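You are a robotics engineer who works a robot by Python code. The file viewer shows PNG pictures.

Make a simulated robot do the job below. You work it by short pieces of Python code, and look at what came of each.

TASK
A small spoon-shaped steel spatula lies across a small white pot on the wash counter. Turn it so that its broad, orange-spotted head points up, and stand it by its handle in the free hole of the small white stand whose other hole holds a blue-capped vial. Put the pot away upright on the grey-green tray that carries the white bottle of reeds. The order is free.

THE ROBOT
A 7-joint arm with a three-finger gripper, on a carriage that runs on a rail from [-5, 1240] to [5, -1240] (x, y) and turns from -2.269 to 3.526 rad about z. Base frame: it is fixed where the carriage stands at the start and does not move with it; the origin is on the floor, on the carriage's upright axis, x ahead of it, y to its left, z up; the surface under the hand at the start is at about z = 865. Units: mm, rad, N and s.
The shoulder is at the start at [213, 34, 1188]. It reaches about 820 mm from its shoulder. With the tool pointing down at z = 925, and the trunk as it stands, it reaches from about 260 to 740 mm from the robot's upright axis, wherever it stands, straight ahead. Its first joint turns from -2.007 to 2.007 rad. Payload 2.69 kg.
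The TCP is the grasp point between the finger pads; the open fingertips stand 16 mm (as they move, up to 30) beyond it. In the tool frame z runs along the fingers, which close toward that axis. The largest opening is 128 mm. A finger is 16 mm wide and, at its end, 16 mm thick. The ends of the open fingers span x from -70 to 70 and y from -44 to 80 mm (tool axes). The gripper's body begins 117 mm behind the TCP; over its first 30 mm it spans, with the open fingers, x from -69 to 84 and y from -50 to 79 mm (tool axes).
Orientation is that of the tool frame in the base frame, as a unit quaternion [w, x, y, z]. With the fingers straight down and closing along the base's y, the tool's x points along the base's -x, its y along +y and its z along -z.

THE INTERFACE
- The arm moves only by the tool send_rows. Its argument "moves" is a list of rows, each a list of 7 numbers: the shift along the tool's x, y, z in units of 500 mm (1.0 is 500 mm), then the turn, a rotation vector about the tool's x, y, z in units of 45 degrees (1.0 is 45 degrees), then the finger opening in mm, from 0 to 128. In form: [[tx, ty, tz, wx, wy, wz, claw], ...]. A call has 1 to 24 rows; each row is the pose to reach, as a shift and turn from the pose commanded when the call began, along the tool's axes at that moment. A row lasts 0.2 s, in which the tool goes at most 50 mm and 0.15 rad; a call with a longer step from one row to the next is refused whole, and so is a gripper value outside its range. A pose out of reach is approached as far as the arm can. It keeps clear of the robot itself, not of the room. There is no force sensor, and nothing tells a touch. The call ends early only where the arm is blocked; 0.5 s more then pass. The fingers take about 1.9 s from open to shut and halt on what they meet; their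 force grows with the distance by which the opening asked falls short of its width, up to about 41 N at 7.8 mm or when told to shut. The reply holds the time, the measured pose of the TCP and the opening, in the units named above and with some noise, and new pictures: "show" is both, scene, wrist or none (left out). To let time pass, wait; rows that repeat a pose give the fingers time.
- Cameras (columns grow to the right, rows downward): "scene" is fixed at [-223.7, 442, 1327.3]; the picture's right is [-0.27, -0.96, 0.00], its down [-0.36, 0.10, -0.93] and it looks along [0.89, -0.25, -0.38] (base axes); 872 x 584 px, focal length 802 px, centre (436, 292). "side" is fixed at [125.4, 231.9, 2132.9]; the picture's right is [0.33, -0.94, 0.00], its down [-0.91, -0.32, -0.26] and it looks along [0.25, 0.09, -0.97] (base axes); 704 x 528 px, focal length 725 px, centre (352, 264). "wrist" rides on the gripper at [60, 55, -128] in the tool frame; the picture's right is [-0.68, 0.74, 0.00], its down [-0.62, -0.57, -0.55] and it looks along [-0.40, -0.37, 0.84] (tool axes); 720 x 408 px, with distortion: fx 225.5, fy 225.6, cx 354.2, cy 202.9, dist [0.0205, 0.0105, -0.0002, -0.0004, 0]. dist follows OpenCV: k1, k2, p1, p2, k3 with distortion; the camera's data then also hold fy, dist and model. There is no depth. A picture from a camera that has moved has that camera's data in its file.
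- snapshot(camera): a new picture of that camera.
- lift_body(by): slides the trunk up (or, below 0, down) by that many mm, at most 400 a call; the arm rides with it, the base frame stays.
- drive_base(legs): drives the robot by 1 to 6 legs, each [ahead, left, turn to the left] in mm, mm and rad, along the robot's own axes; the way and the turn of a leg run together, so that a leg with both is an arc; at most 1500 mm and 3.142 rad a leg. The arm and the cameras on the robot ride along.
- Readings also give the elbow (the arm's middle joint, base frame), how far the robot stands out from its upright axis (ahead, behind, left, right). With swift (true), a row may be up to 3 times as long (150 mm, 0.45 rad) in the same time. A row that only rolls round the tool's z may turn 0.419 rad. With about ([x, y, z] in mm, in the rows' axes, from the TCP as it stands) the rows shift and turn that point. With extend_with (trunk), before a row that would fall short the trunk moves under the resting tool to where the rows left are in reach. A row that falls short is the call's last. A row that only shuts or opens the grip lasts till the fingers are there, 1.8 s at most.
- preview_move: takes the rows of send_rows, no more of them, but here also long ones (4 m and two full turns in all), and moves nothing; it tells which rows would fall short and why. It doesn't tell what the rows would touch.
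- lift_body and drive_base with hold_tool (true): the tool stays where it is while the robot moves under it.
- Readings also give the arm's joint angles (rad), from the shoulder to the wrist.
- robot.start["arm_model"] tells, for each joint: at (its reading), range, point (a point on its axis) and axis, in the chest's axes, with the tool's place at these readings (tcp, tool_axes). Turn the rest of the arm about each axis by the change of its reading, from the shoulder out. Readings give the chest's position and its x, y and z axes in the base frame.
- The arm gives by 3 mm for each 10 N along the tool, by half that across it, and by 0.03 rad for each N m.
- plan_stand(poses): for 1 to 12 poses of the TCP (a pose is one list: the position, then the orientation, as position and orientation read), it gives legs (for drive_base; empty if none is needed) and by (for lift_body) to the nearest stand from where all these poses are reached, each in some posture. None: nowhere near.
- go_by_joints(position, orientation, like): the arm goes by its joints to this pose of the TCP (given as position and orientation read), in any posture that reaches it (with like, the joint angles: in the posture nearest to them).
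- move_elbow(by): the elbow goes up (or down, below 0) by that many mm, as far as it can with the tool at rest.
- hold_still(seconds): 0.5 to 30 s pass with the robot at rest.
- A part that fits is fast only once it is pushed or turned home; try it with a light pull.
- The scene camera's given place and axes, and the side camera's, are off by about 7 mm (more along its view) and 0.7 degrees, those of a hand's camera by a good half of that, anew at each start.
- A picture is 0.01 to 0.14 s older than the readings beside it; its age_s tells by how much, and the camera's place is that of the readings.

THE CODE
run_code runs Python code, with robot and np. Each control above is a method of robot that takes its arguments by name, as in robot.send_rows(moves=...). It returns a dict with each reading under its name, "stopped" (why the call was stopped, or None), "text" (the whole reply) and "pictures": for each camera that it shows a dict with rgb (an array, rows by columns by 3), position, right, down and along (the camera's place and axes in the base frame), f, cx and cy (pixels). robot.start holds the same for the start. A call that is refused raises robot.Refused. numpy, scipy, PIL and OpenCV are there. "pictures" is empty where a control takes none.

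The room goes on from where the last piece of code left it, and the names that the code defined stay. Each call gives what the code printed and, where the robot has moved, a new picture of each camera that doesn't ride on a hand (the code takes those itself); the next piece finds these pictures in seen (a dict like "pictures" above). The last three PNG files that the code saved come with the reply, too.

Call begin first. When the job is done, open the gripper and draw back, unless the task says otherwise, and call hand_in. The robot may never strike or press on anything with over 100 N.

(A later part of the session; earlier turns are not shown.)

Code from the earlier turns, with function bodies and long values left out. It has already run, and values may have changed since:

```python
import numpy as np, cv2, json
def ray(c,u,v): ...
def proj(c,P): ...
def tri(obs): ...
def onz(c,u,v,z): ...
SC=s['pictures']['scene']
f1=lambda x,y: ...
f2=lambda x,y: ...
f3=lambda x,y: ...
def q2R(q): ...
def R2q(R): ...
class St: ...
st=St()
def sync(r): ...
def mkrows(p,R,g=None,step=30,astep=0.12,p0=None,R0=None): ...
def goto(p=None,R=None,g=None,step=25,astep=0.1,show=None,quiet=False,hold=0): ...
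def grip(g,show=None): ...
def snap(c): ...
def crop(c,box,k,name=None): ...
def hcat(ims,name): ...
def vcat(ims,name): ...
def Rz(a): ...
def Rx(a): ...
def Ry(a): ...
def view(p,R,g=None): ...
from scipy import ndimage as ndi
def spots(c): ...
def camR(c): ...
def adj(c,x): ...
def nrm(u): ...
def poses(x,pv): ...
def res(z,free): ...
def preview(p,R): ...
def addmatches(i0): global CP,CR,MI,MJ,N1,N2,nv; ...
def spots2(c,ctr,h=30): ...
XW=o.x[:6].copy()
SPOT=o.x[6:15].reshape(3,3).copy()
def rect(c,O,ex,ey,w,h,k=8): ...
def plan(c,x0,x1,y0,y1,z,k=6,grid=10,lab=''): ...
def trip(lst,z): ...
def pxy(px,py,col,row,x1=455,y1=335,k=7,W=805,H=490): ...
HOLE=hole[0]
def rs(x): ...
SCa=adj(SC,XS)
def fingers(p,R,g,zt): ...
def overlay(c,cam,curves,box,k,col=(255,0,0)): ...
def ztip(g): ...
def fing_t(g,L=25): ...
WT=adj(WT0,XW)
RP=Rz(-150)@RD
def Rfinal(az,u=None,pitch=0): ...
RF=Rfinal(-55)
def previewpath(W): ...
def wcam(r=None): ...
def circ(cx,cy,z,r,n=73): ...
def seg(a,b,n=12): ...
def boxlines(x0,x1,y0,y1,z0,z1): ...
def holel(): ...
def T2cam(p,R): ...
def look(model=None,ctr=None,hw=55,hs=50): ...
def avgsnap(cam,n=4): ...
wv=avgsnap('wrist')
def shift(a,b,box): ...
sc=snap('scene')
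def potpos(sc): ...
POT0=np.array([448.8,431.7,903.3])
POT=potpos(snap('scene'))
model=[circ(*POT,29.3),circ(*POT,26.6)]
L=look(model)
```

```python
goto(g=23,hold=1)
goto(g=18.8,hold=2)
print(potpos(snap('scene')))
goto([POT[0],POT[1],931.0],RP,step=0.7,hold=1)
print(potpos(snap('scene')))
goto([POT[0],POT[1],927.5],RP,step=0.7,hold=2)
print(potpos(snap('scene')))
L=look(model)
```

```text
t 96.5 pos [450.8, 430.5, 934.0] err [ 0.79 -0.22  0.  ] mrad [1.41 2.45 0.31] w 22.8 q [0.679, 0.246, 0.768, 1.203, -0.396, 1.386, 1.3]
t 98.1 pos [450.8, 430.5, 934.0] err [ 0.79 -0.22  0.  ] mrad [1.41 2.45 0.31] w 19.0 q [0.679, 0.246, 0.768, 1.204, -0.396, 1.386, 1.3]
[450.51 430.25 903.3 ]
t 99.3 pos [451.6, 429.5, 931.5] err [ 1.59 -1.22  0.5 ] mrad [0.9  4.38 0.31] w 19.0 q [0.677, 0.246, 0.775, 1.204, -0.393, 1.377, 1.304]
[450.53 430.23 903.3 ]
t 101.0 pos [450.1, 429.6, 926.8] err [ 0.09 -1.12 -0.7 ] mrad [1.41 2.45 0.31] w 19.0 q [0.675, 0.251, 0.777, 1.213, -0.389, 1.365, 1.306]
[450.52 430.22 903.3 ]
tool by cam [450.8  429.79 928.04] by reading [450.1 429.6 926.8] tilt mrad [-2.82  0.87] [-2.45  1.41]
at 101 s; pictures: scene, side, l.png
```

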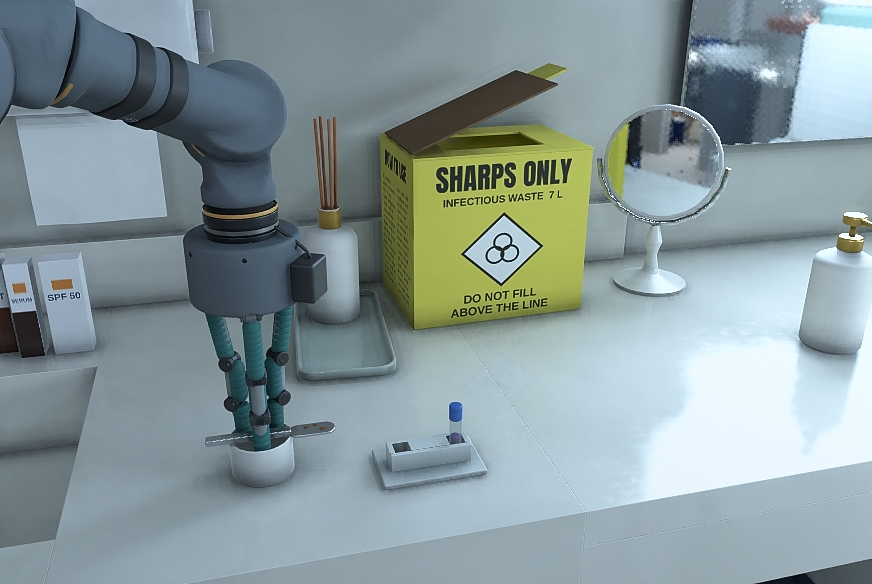

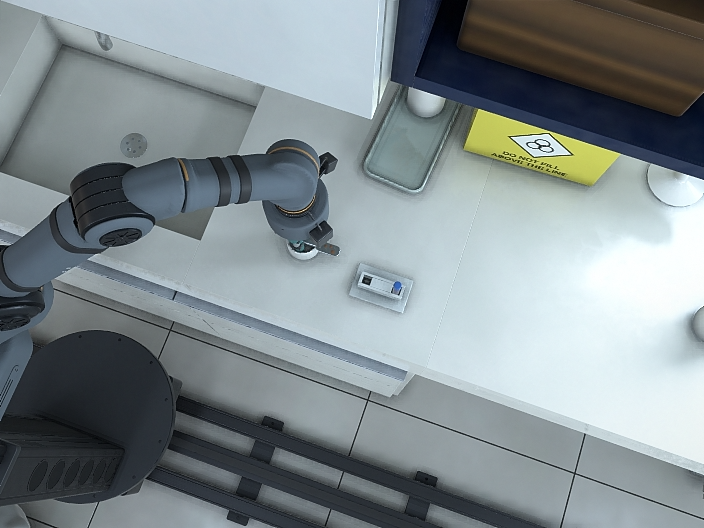

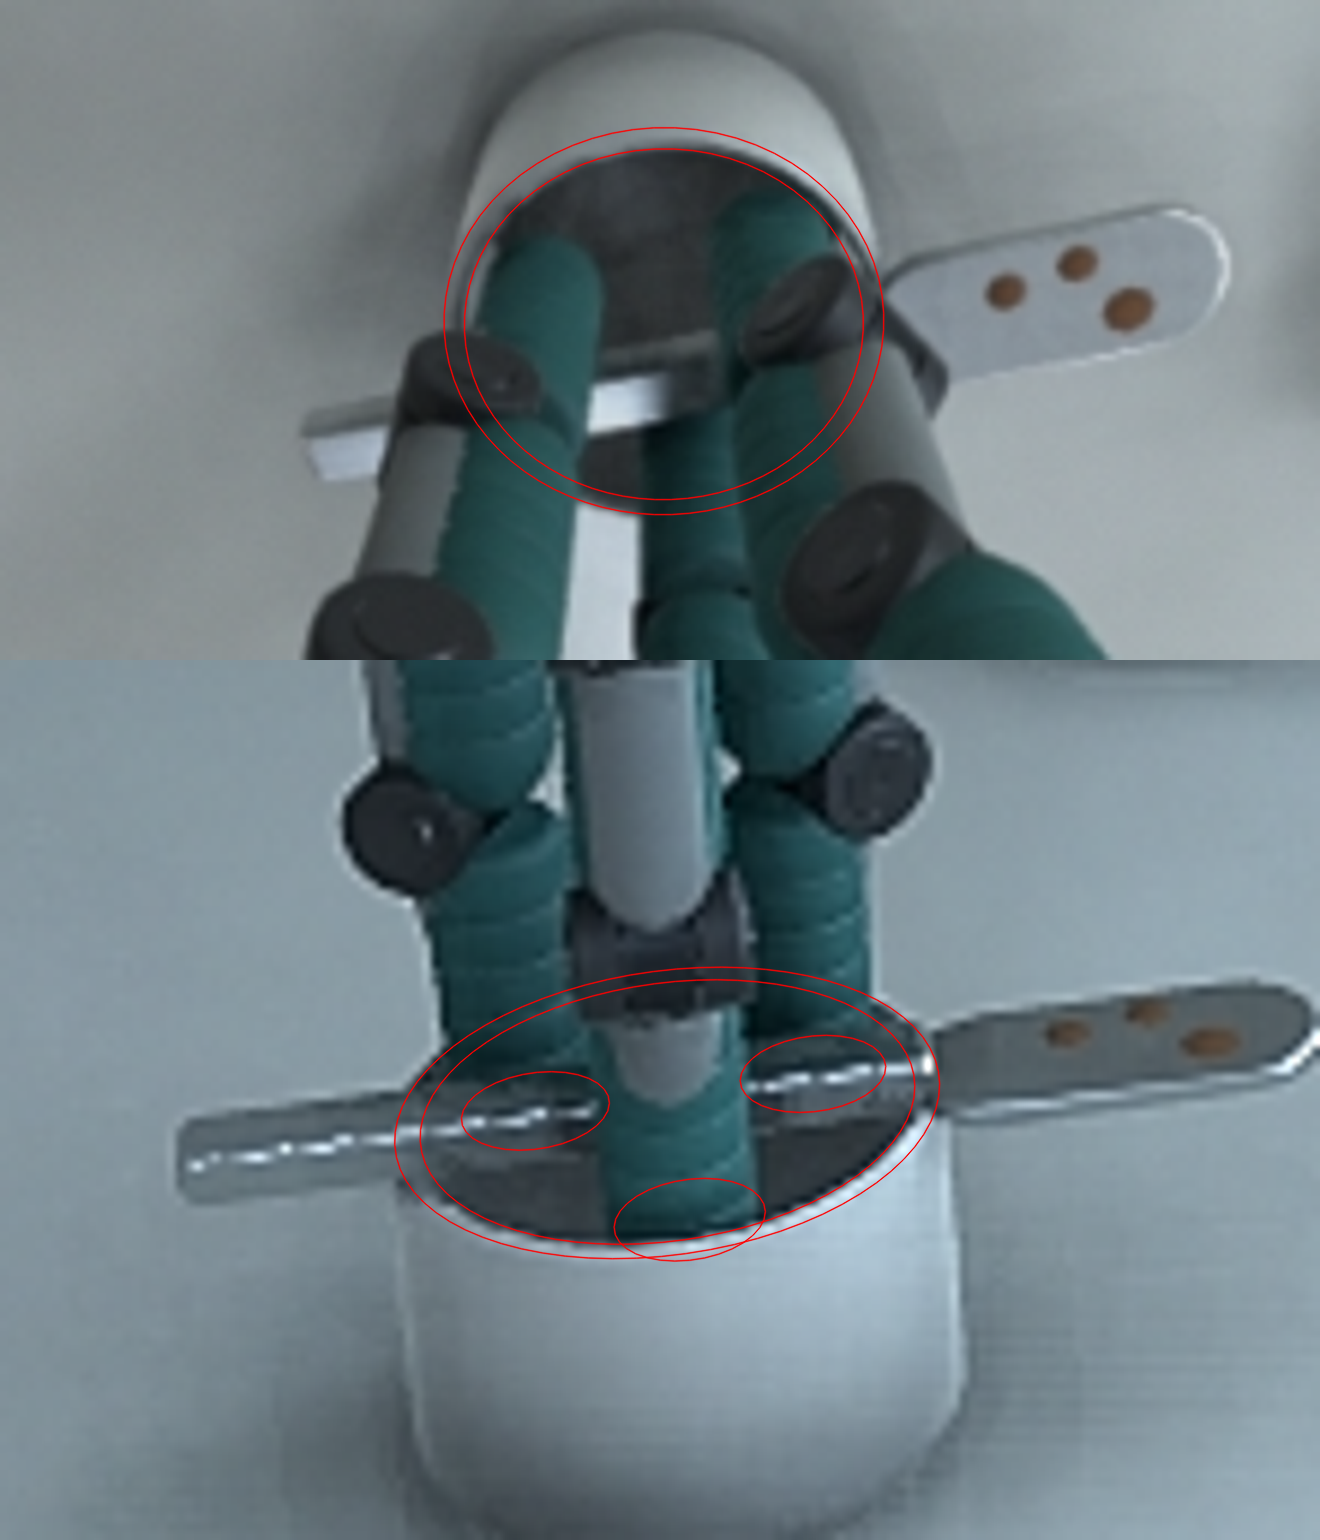

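```python
goto(g=11,hold=3)
goto([POT[0],POT[1],935],RP,step=1.5,hold=1)
print(potpos(snap('scene')))
goto([POT[0],POT[1],955],RP,step=5,hold=1)
print(potpos(snap('scene')))
L=look(model,ctr=POT+[0,0,25]); H0=avgsnap('wrist')
```

```text
t 102.4 pos [450.1, 429.6, 926.7] err [ 0.09 -1.12 -0.8 ] mrad [1.41 2.45 0.31] w 16.7 q [0.675, 0.251, 0.777, 1.213, -0.389, 1.365, 1.306]
t 104.0 pos [449.2, 429.7, 934.6] err [-0.81 -1.02 -0.4 ] mrad [1.41 2.45 0.31] w 16.7 q [0.679, 0.246, 0.768, 1.201, -0.398, 1.389, 1.299]
[450.98 430.35 903.3 ]
t 105.3 pos [449.5, 429.7, 954.7] err [-0.51 -1.02 -0.3 ] mrad [1.41 2.45 0.31] w 16.7 q [0.693, 0.227, 0.749, 1.15, -0.429, 1.477, 1.271]
[451.09 430.21 903.3 ]
tool by cam [451.85 430.5  954.66] by reading [449.5 429.7 954.7] tilt mrad [-3.19  0.3 ] [-2.45  1.41]
at 105 s; pictures: scene, side, l.png
```

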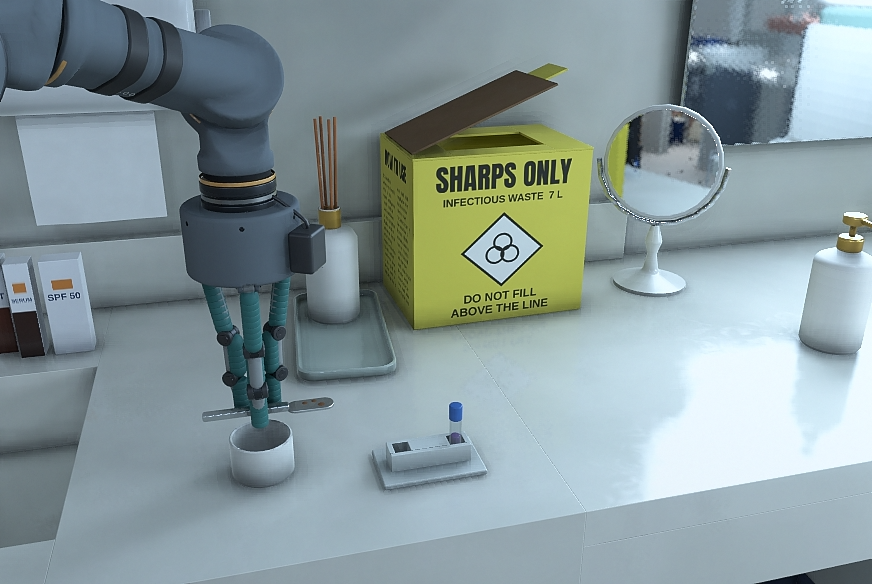

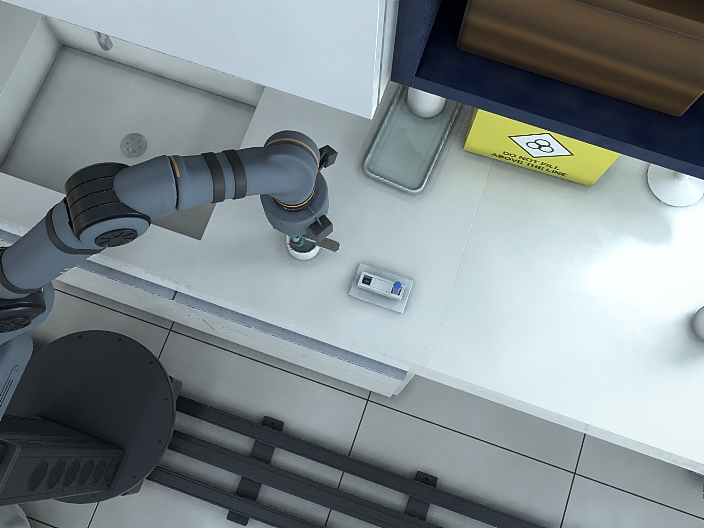

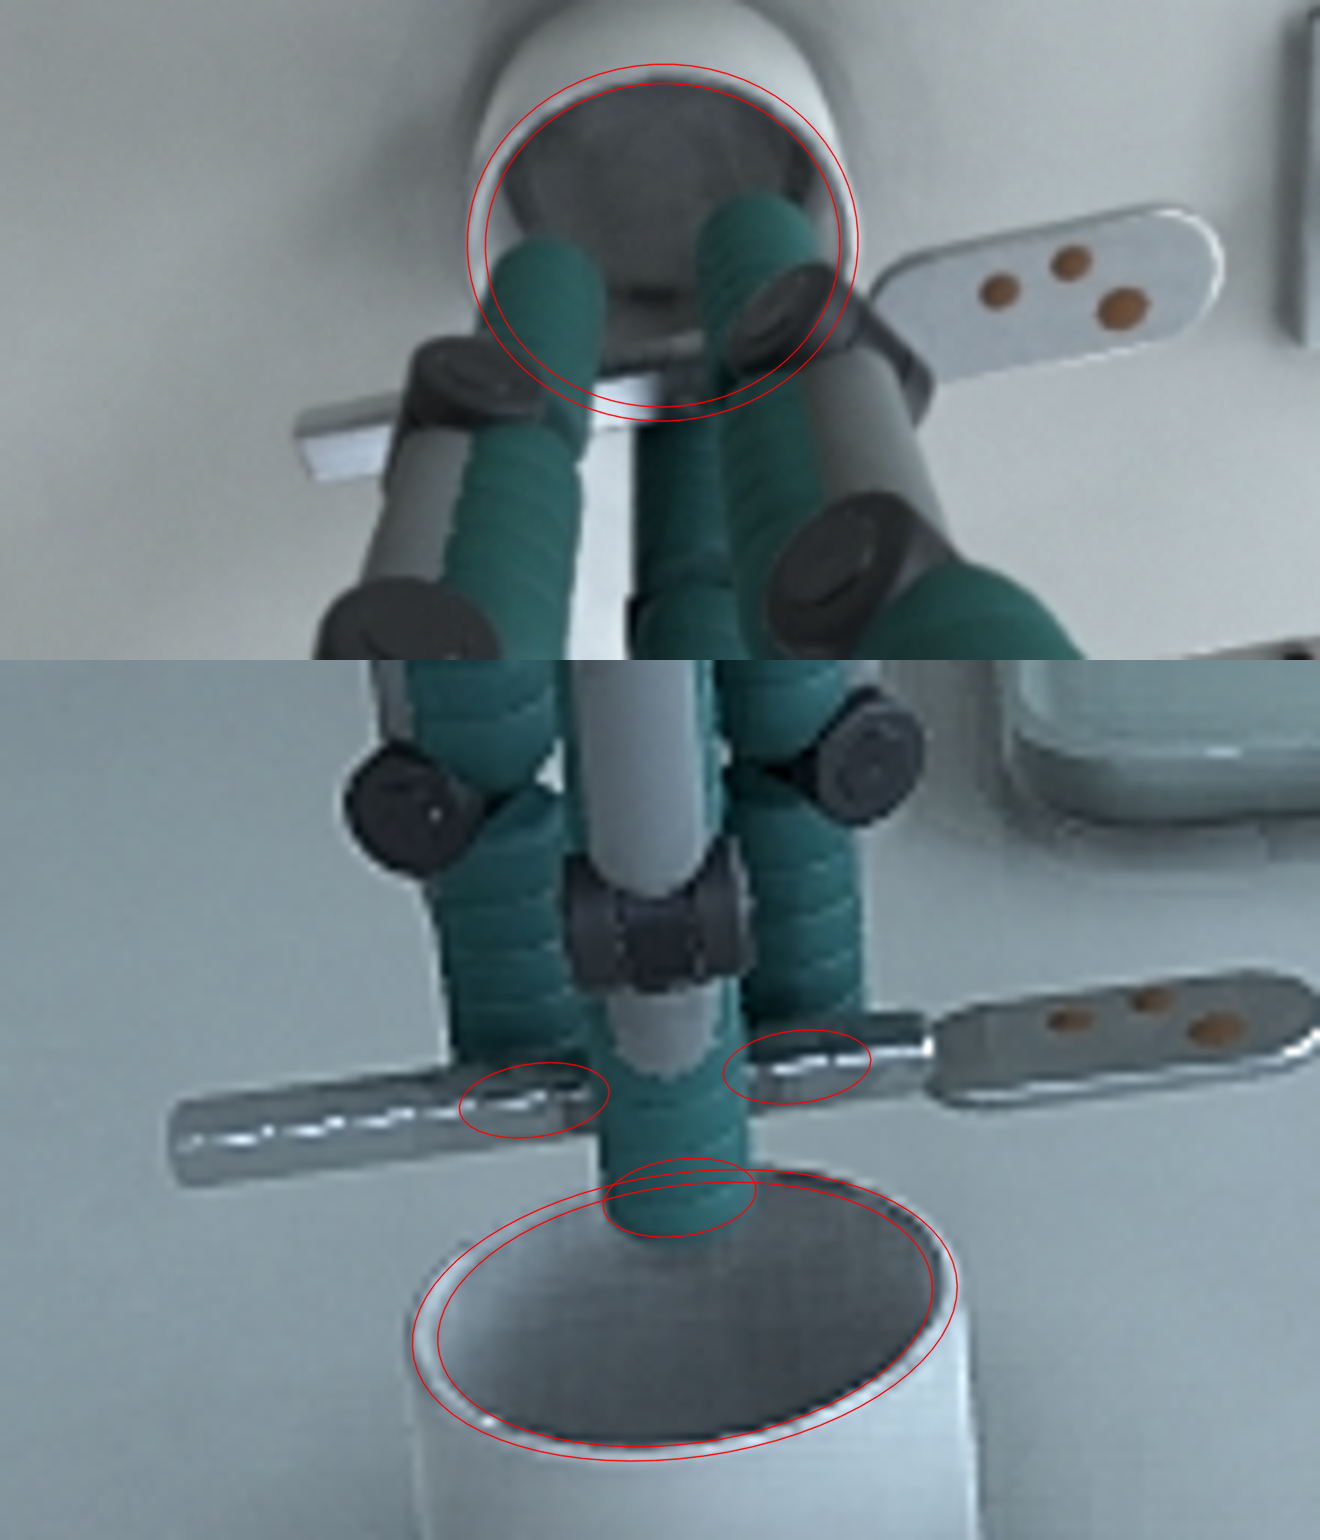

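```python
ut=np.array([.5,-np.sqrt(3)/2,0]); nt=np.array([-np.sqrt(3)/2,-.5,0]); zt=np.array([0,0,1.])
TIP=ut*52.5+nt*4.2+zt*21
def spat(p,R,tip=None,u=ut,n=nt,z=zt):
    tip=TIP if tip is None else tip
    L=boxlines(0,80,-4.7,4.7,-3,3)+[circ(492-s_[1],449-s_[0],-0.2,2.5) for s_ in SPOT]
    return [p+(R@(tip[:,None]+np.stack([-u,n,z],1)@l.T)).T for l in L]
overlay(H0,WT,spat(np.zeros(3),np.eye(3)),(280,135,470,235),8).save('h.png')
goto([450,431,1010],RP,step=15)
pf=np.array([HOLE[0],HOLE[1],955])-RF@TIP; print(pf)
goto(pf,RF,astep=0.07,hold=2)
l=st.last
L=look(spat(np.array(l['position']),q2R(l['orientation']))+holel(),ctr=HOLE+[0,0,90],hw=90,hs=110)
```

```text
t 106.6 pos [451.8, 429.3, 1009.3] err [ 1.8 -1.7 -0.7] mrad [-0.52  1.93  0.31] w 16.7 q [0.74, 0.161, 0.726, 0.96, -0.545, 1.754, 1.175]
[ 410.95  318.36 1007.5 ]
t 112.6 pos [413.0, 317.8, 1007.7] err [ 2.05 -0.56  0.2 ] mrad [ 2.35 -2.32  0.07] w 16.7 q [-0.414, 1.859, 1.08, 1.571, -0.162, -1.349, 1.676]
tool by cam [ 410.77  318.57 1006.77] by reading [ 413.   317.8 1007.7] tilt mrad [ 573.76 -819.02] [ 573.64 -819.11]
at 113 s; pictures: scene, side, h.png, l.png
```

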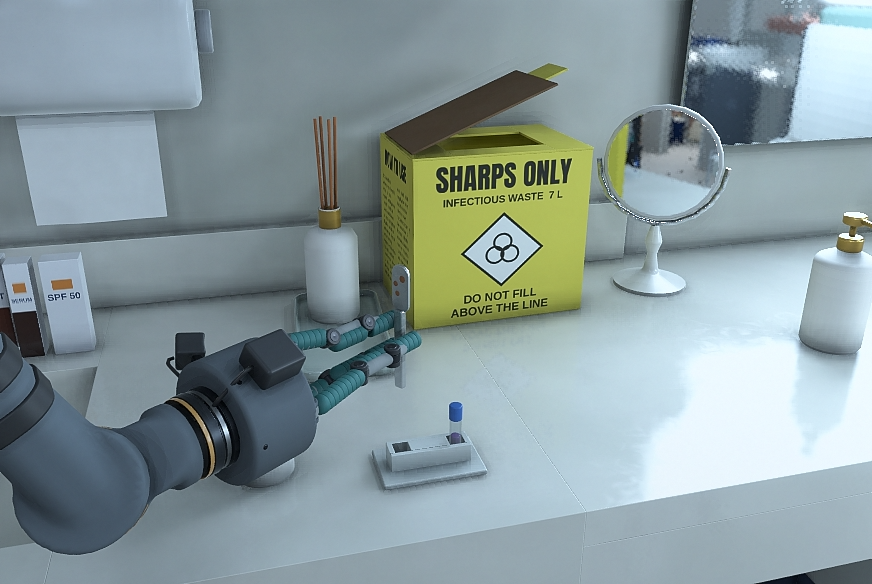

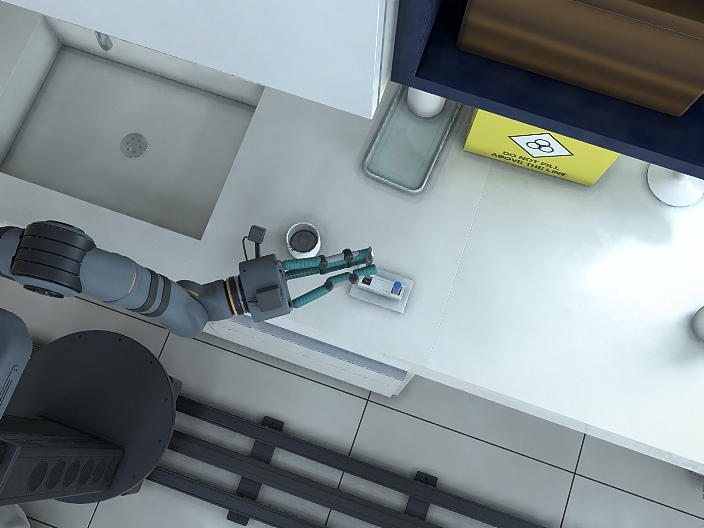

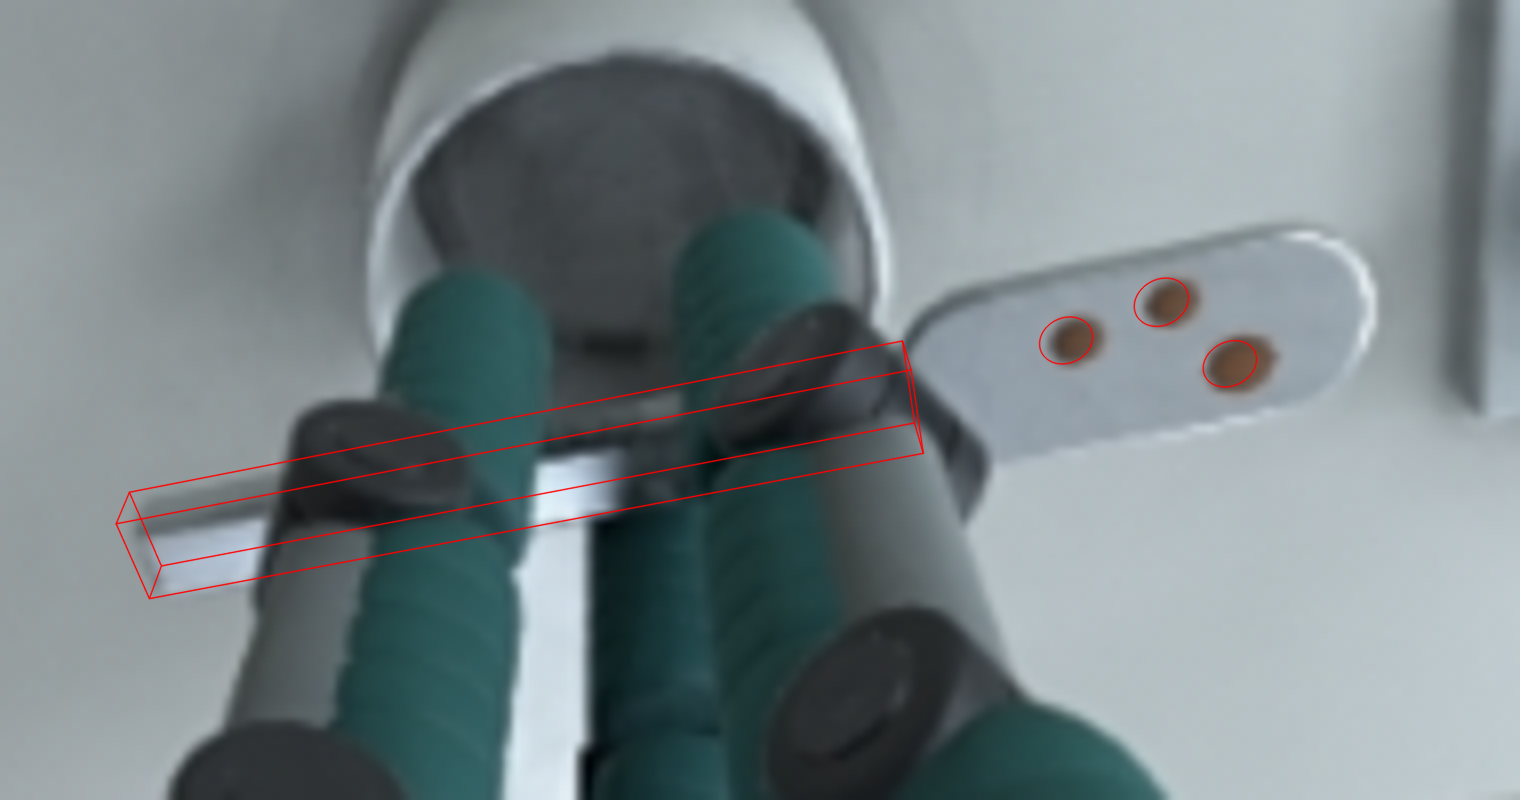

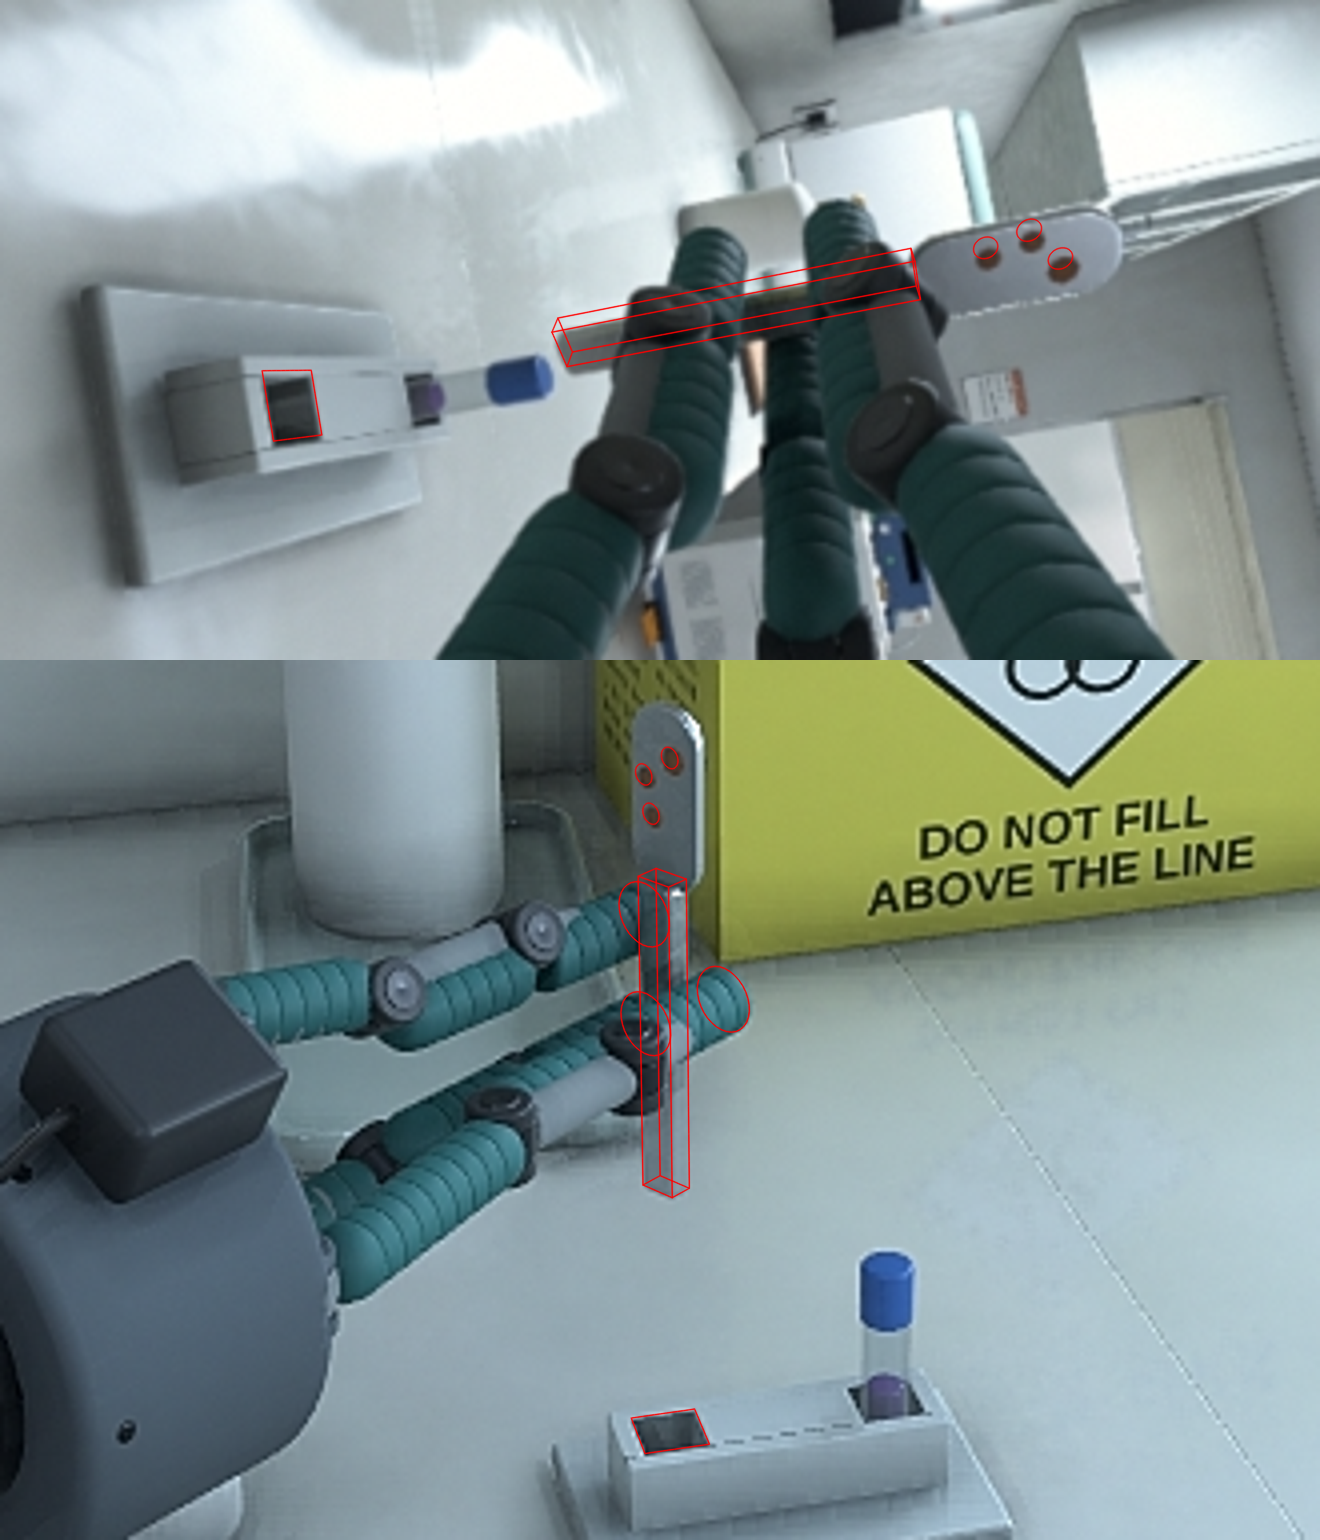

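```python
TIP=ut*51.6+nt*4.3+zt*21
def tipgo(P,**k): return goto(np.array(P,float)-RF@TIP,RF,**k)
tipgo([HOLE[0],HOLE[1],910],step=12)
tipgo([HOLE[0],HOLE[1],892.5],step=5,hold=2)
def look2():
    r=robot.snapshot(camera='wrist'); c=adj(r['pictures']['wrist'],XW); c['rgb']=avgsnap('wrist',3)['rgb']; sc=avgsnap('scene',3)
    m=spat(st.p,st.R)+holel()
    cw=T2cam(st.p,st.R); u=proj(cw,HOLE+[0,0,5])[0].astype(int); v=proj(SCa,HOLE)[0].astype(int)
    bw=(u[0]-35,u[1]-30,u[0]+35,u[1]+30); bs=(v[0]-28,v[1]-30,v[0]+28,v[1]+18)
    vcat([hcat([overlay(c,cw,m,bw,10),overlay(sc,SCa,m,bs,12.5)],'l.png'),hcat([crop(c,bw,10),crop(sc,bs,12.5)],'l.png')],'l.png')
    return c,sc
L=look2()
```

```text
t 113.9 pos [410.5, 316.3, 960.4] err [-0.53 -2.12 -1.2 ] mrad [ 2.35 -2.32  0.07] w 16.7 q [-0.396, 1.841, 1.215, 1.51, -0.119, -1.428, 1.663]
t 115.1 pos [411.6, 318.7, 944.3] err [0.57 0.28 0.2 ] mrad [ 2.35 -2.32  0.07] w 16.7 q [-0.387, 1.836, 1.264, 1.487, -0.106, -1.456, 1.662]
at 115 s; pictures: scene, side, l.png
```

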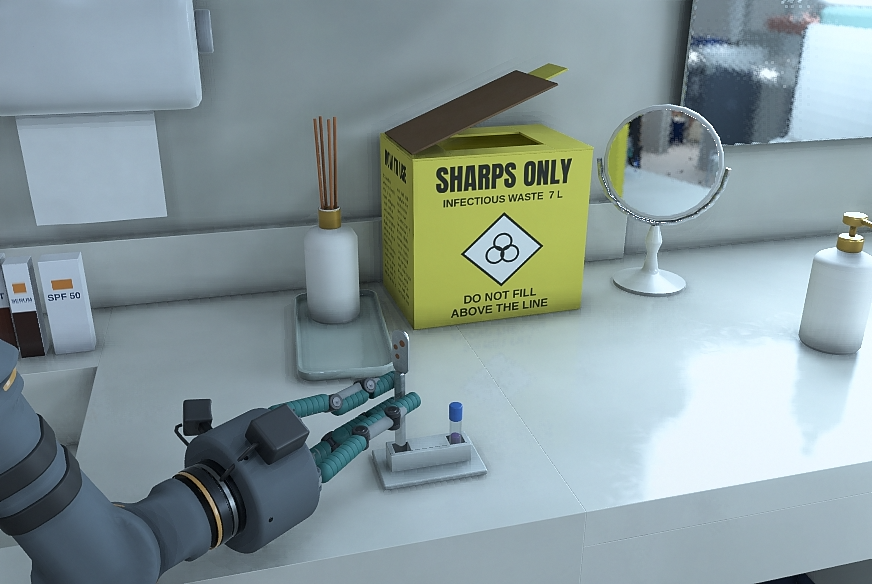

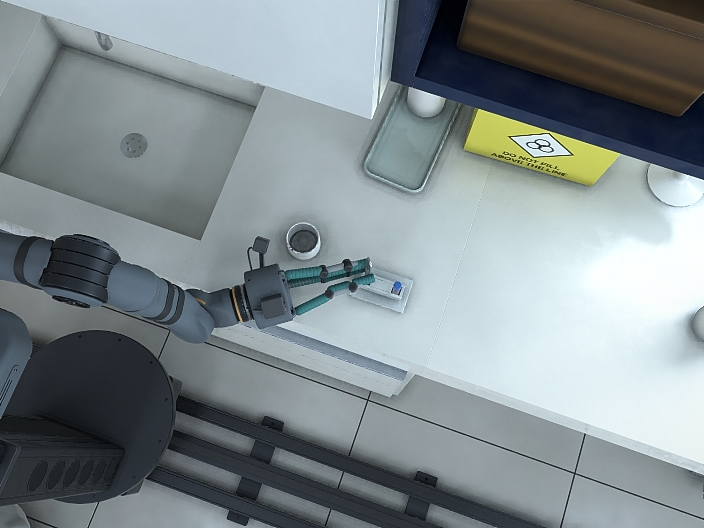

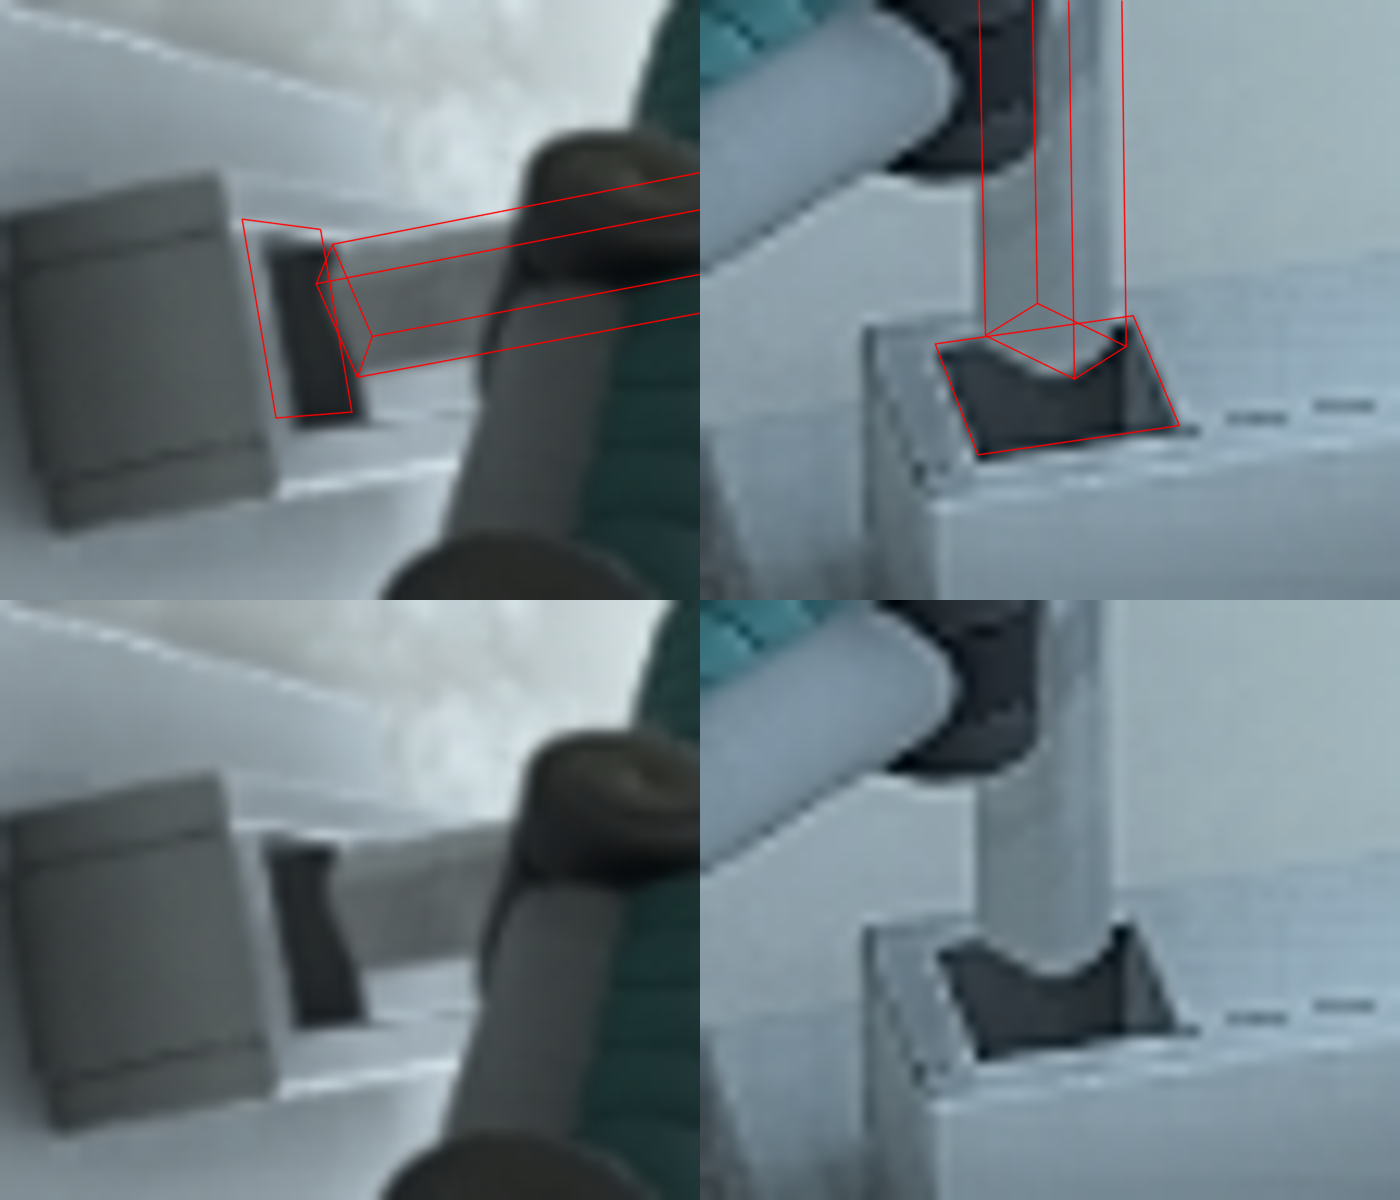

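```python
AIM=HOLE[:2]+[-0.9,-0.9]
sc0=L[1]
tipgo([*AIM,892],step=1,hold=1)
tipgo([*AIM,884],step=2,hold=1)
sc=snap('scene');print('stand',shift(SC,sc,(420,440,490,490)))
tipgo([*AIM,874],step=2,hold=2)
sc=snap('scene');print('stand',shift(SC,sc,(420,440,490,490)))
L=look2()
```

```text
t 115.8 pos [411.3, 316.8, 942.8] err [ 1.17 -0.72 -0.8 ] mrad [ 2.35 -2.32  0.07] w 16.7 q [-0.384, 1.834, 1.264, 1.484, -0.108, -1.452, 1.663]
t 117.1 pos [410.2, 317.4, 935.3] err [ 0.07 -0.12 -0.3 ] mrad [ 2.35 -2.32  0.07] w 16.7 q [-0.379, 1.833, 1.288, 1.473, -0.105, -1.468, 1.663]
stand [-0.03 -0.01]
t 118.8 pos [410.9, 316.3, 924.8] err [ 0.77 -1.22 -0.8 ] mrad [ 2.35 -2.32  0.07] w 16.7 q [-0.368, 1.822, 1.319, 1.45, -0.098, -1.478, 1.662]
stand [-0.03 -0.01]
at 119 s; pictures: scene, side, l.png
```

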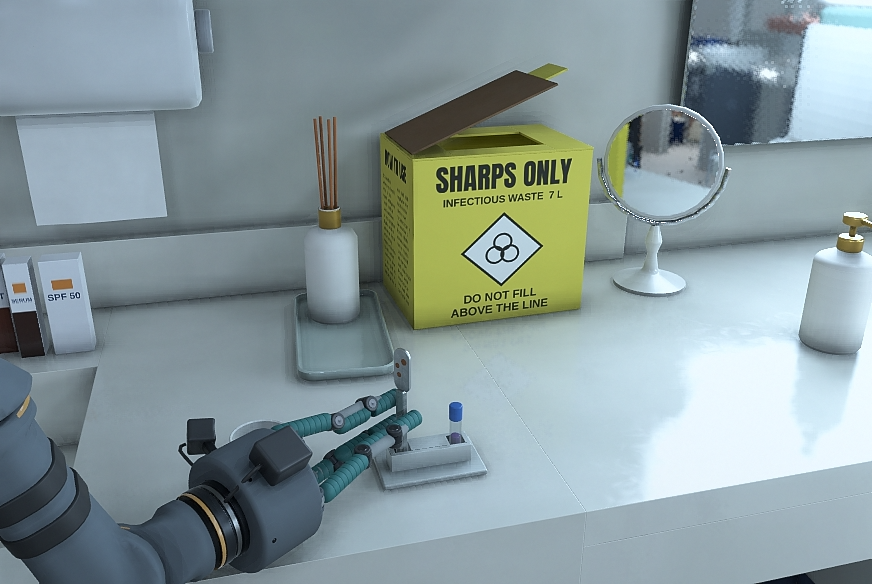

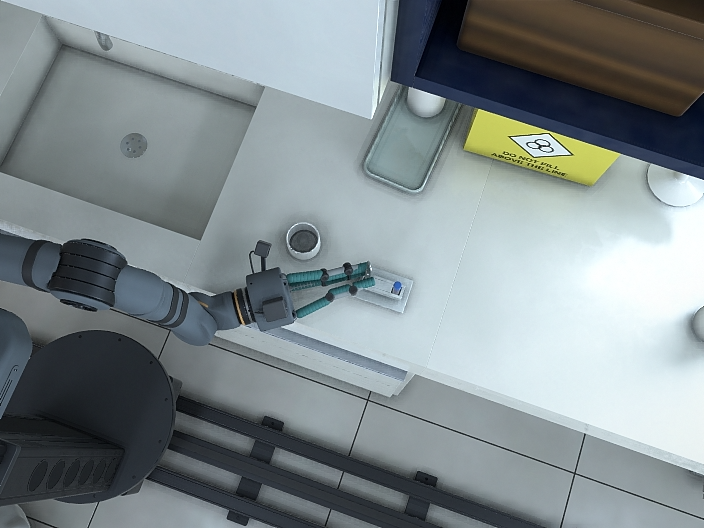

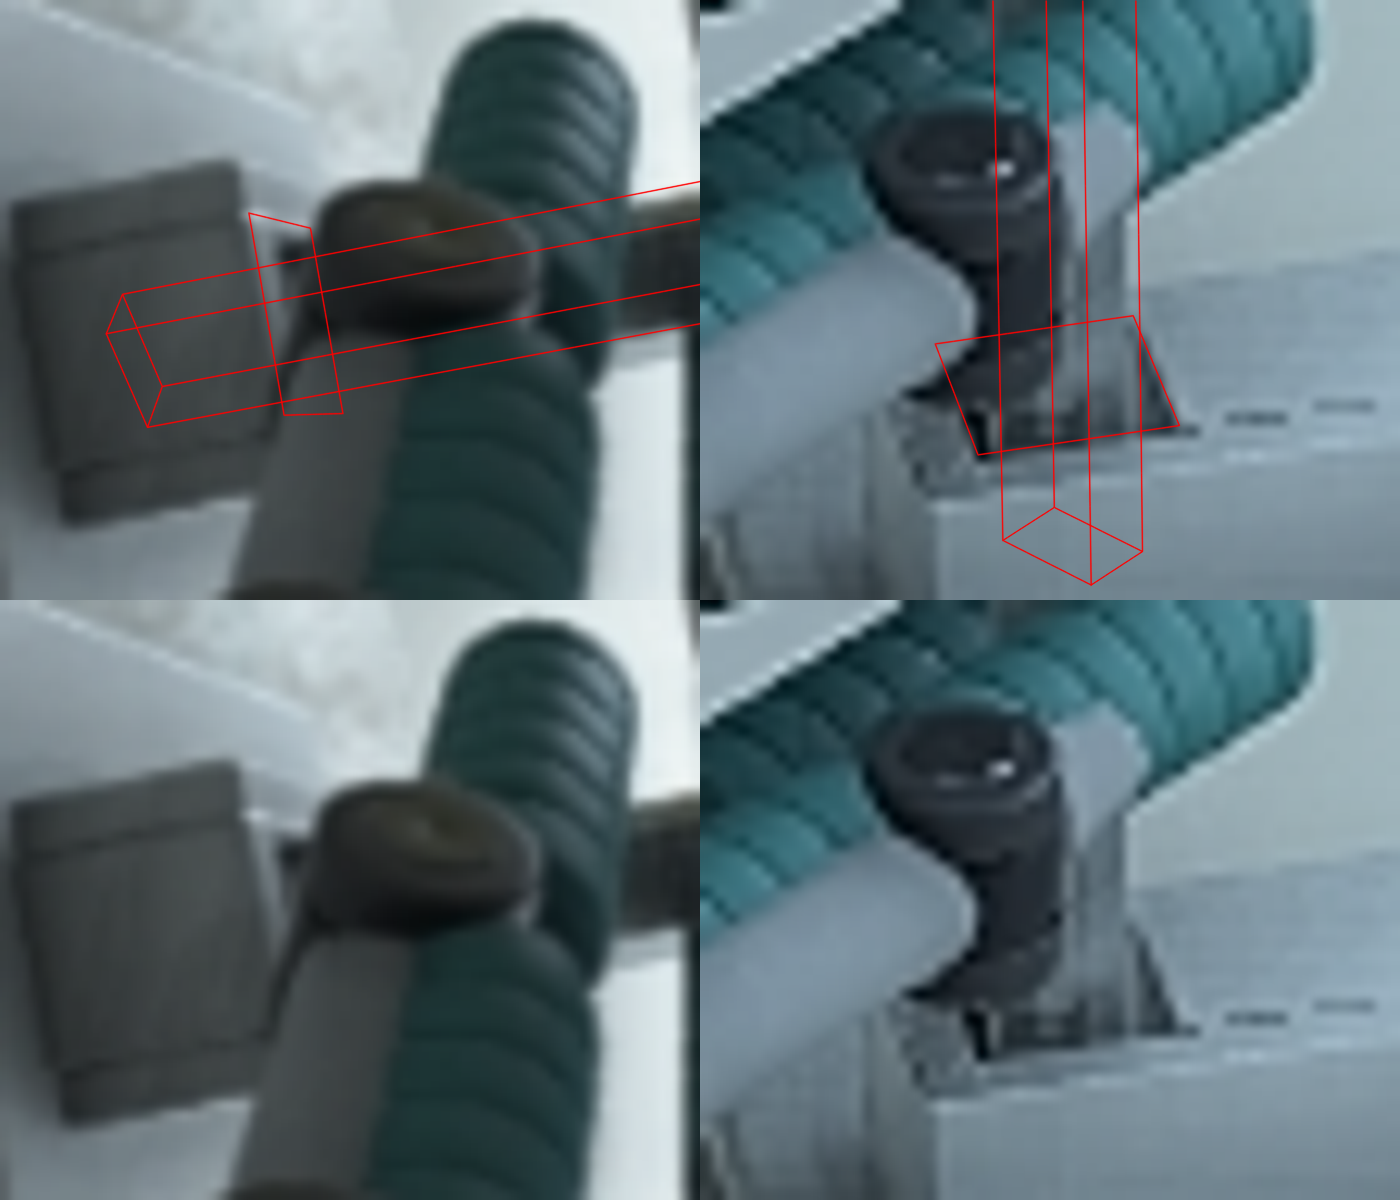

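```python
def spotc(c,box):
    im=c['rgb'][box[1]:box[3],box[0]:box[2]].astype(float); o=np.clip(im[...,0]-im[...,2]-5,0,None); cy,cx=ndi.center_of_mass(o); return np.array([cx+box[0],cy+box[1]])
ref=avgsnap('scene',3); wref=avgsnap('wrist',3); b0=(392,348,412,390)
s0=spotc(ref,b0); prev=0
for z in (873,872,871,870,869.2):
    tipgo([*AIM,z],step=0.5,hold=2,quiet=True); sc=avgsnap('scene',3); wv=avgsnap('wrist',2)
    d=spotc(sc,b0)-s0
    print(z,st.last['position'],'head px',d,'body',shift(ref,sc,(250,425,312,490)),'stand in wrist',shift(wref,wv,(255,150,300,255)),'spots in wrist',spotc(wv,(405,160,450,190))-spotc(wref,(405,160,450,190)))
    if z<872.5 and d[1]-prev<0.3: print('stopped'); break
    prev=d[1]
```

```text
873 [410.0, 316.7, 924.6] head px [0.01 1.  ] body [0.07 1.17] stand in wrist [ 1.34 -0.58] spots in wrist [-1.   -0.53]
872 [410.7, 316.5, 922.9] head px [0.33 2.22] body [0.1  2.69] stand in wrist [ 2.73 -1.65] spots in wrist [-1.47 -1.  ]
871 [409.0, 317.9, 922.1] head px [-0.58  2.73] body [-0.6   2.92] stand in wrist [ 3.87 -1.3 ] spots in wrist [-1.76 -1.16]
870 [410.8, 316.9, 922.4] head px [0.11 2.8 ] body [0.25 3.4 ] stand in wrist [ 3.58 -1.23] spots in wrist [-1.27 -0.89]
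stopped
at 123 s; pictures: scene, side
```

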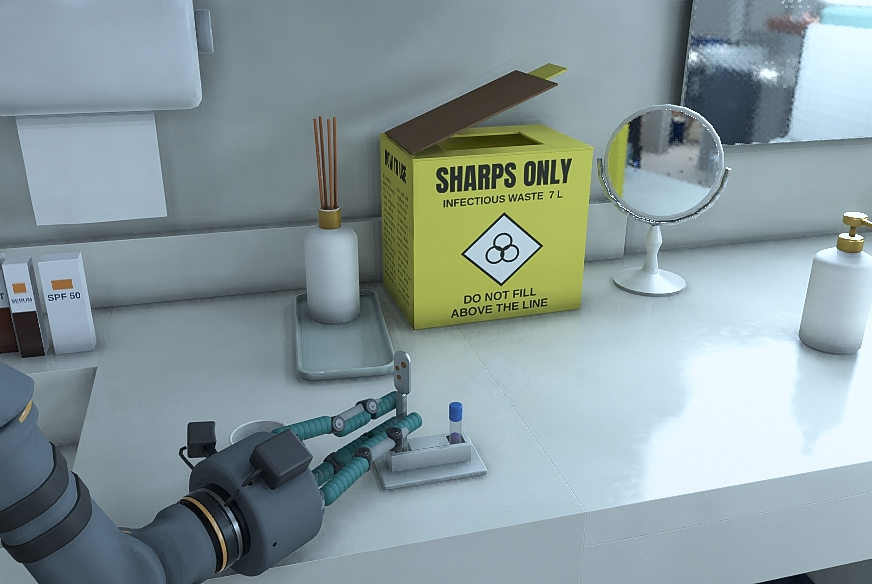

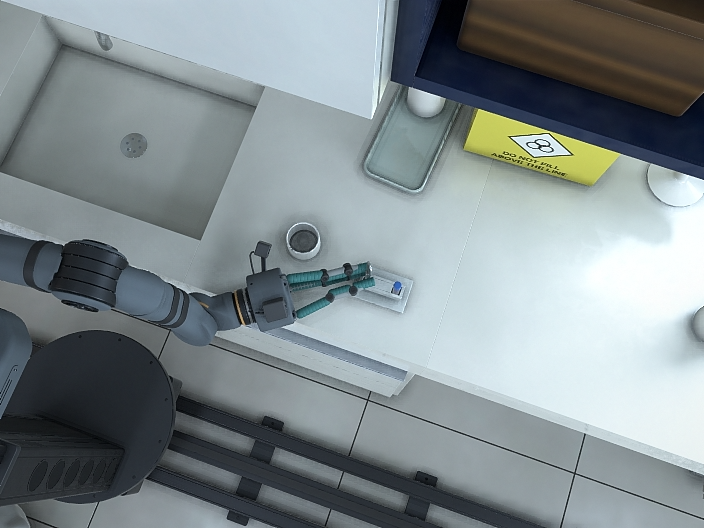

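```python
tipgo([*AIM,870.6],step=0.5,hold=2)
goto(g=29,hold=4)
sc=avgsnap('scene',3); wv=avgsnap('wrist',2); print(spotc(sc,b0)-s0)
hcat([crop(sc,(350,335,490,495),5),crop(wv,(240,120,480,260),4)],'a.png')
```

```text
t 124.1 pos [411.1, 316.7, 922.1] err [ 0.97 -0.82 -0.1 ] mrad [ 4.95 -1.5  -0.63] w 16.7 q [-0.367, 1.822, 1.328, 1.447, -0.098, -1.484, 1.662]
t 125.5 pos [411.3, 316.7, 922.2] err [ 1.17 -0.82  0.  ] mrad [ 4.95 -1.5  -0.63] w 28.7 q [-0.367, 1.822, 1.328, 1.447, -0.098, -1.484, 1.66]
scipy/ndimage/_measurements.py:1550: RuntimeWarning: invalid value encountered in scalar divide
  results = [sum_labels(input * grids[dir].astype(float), labels, index) / normalizer
[nan nan]
at 126 s; pictures: scene, side, a.png
```

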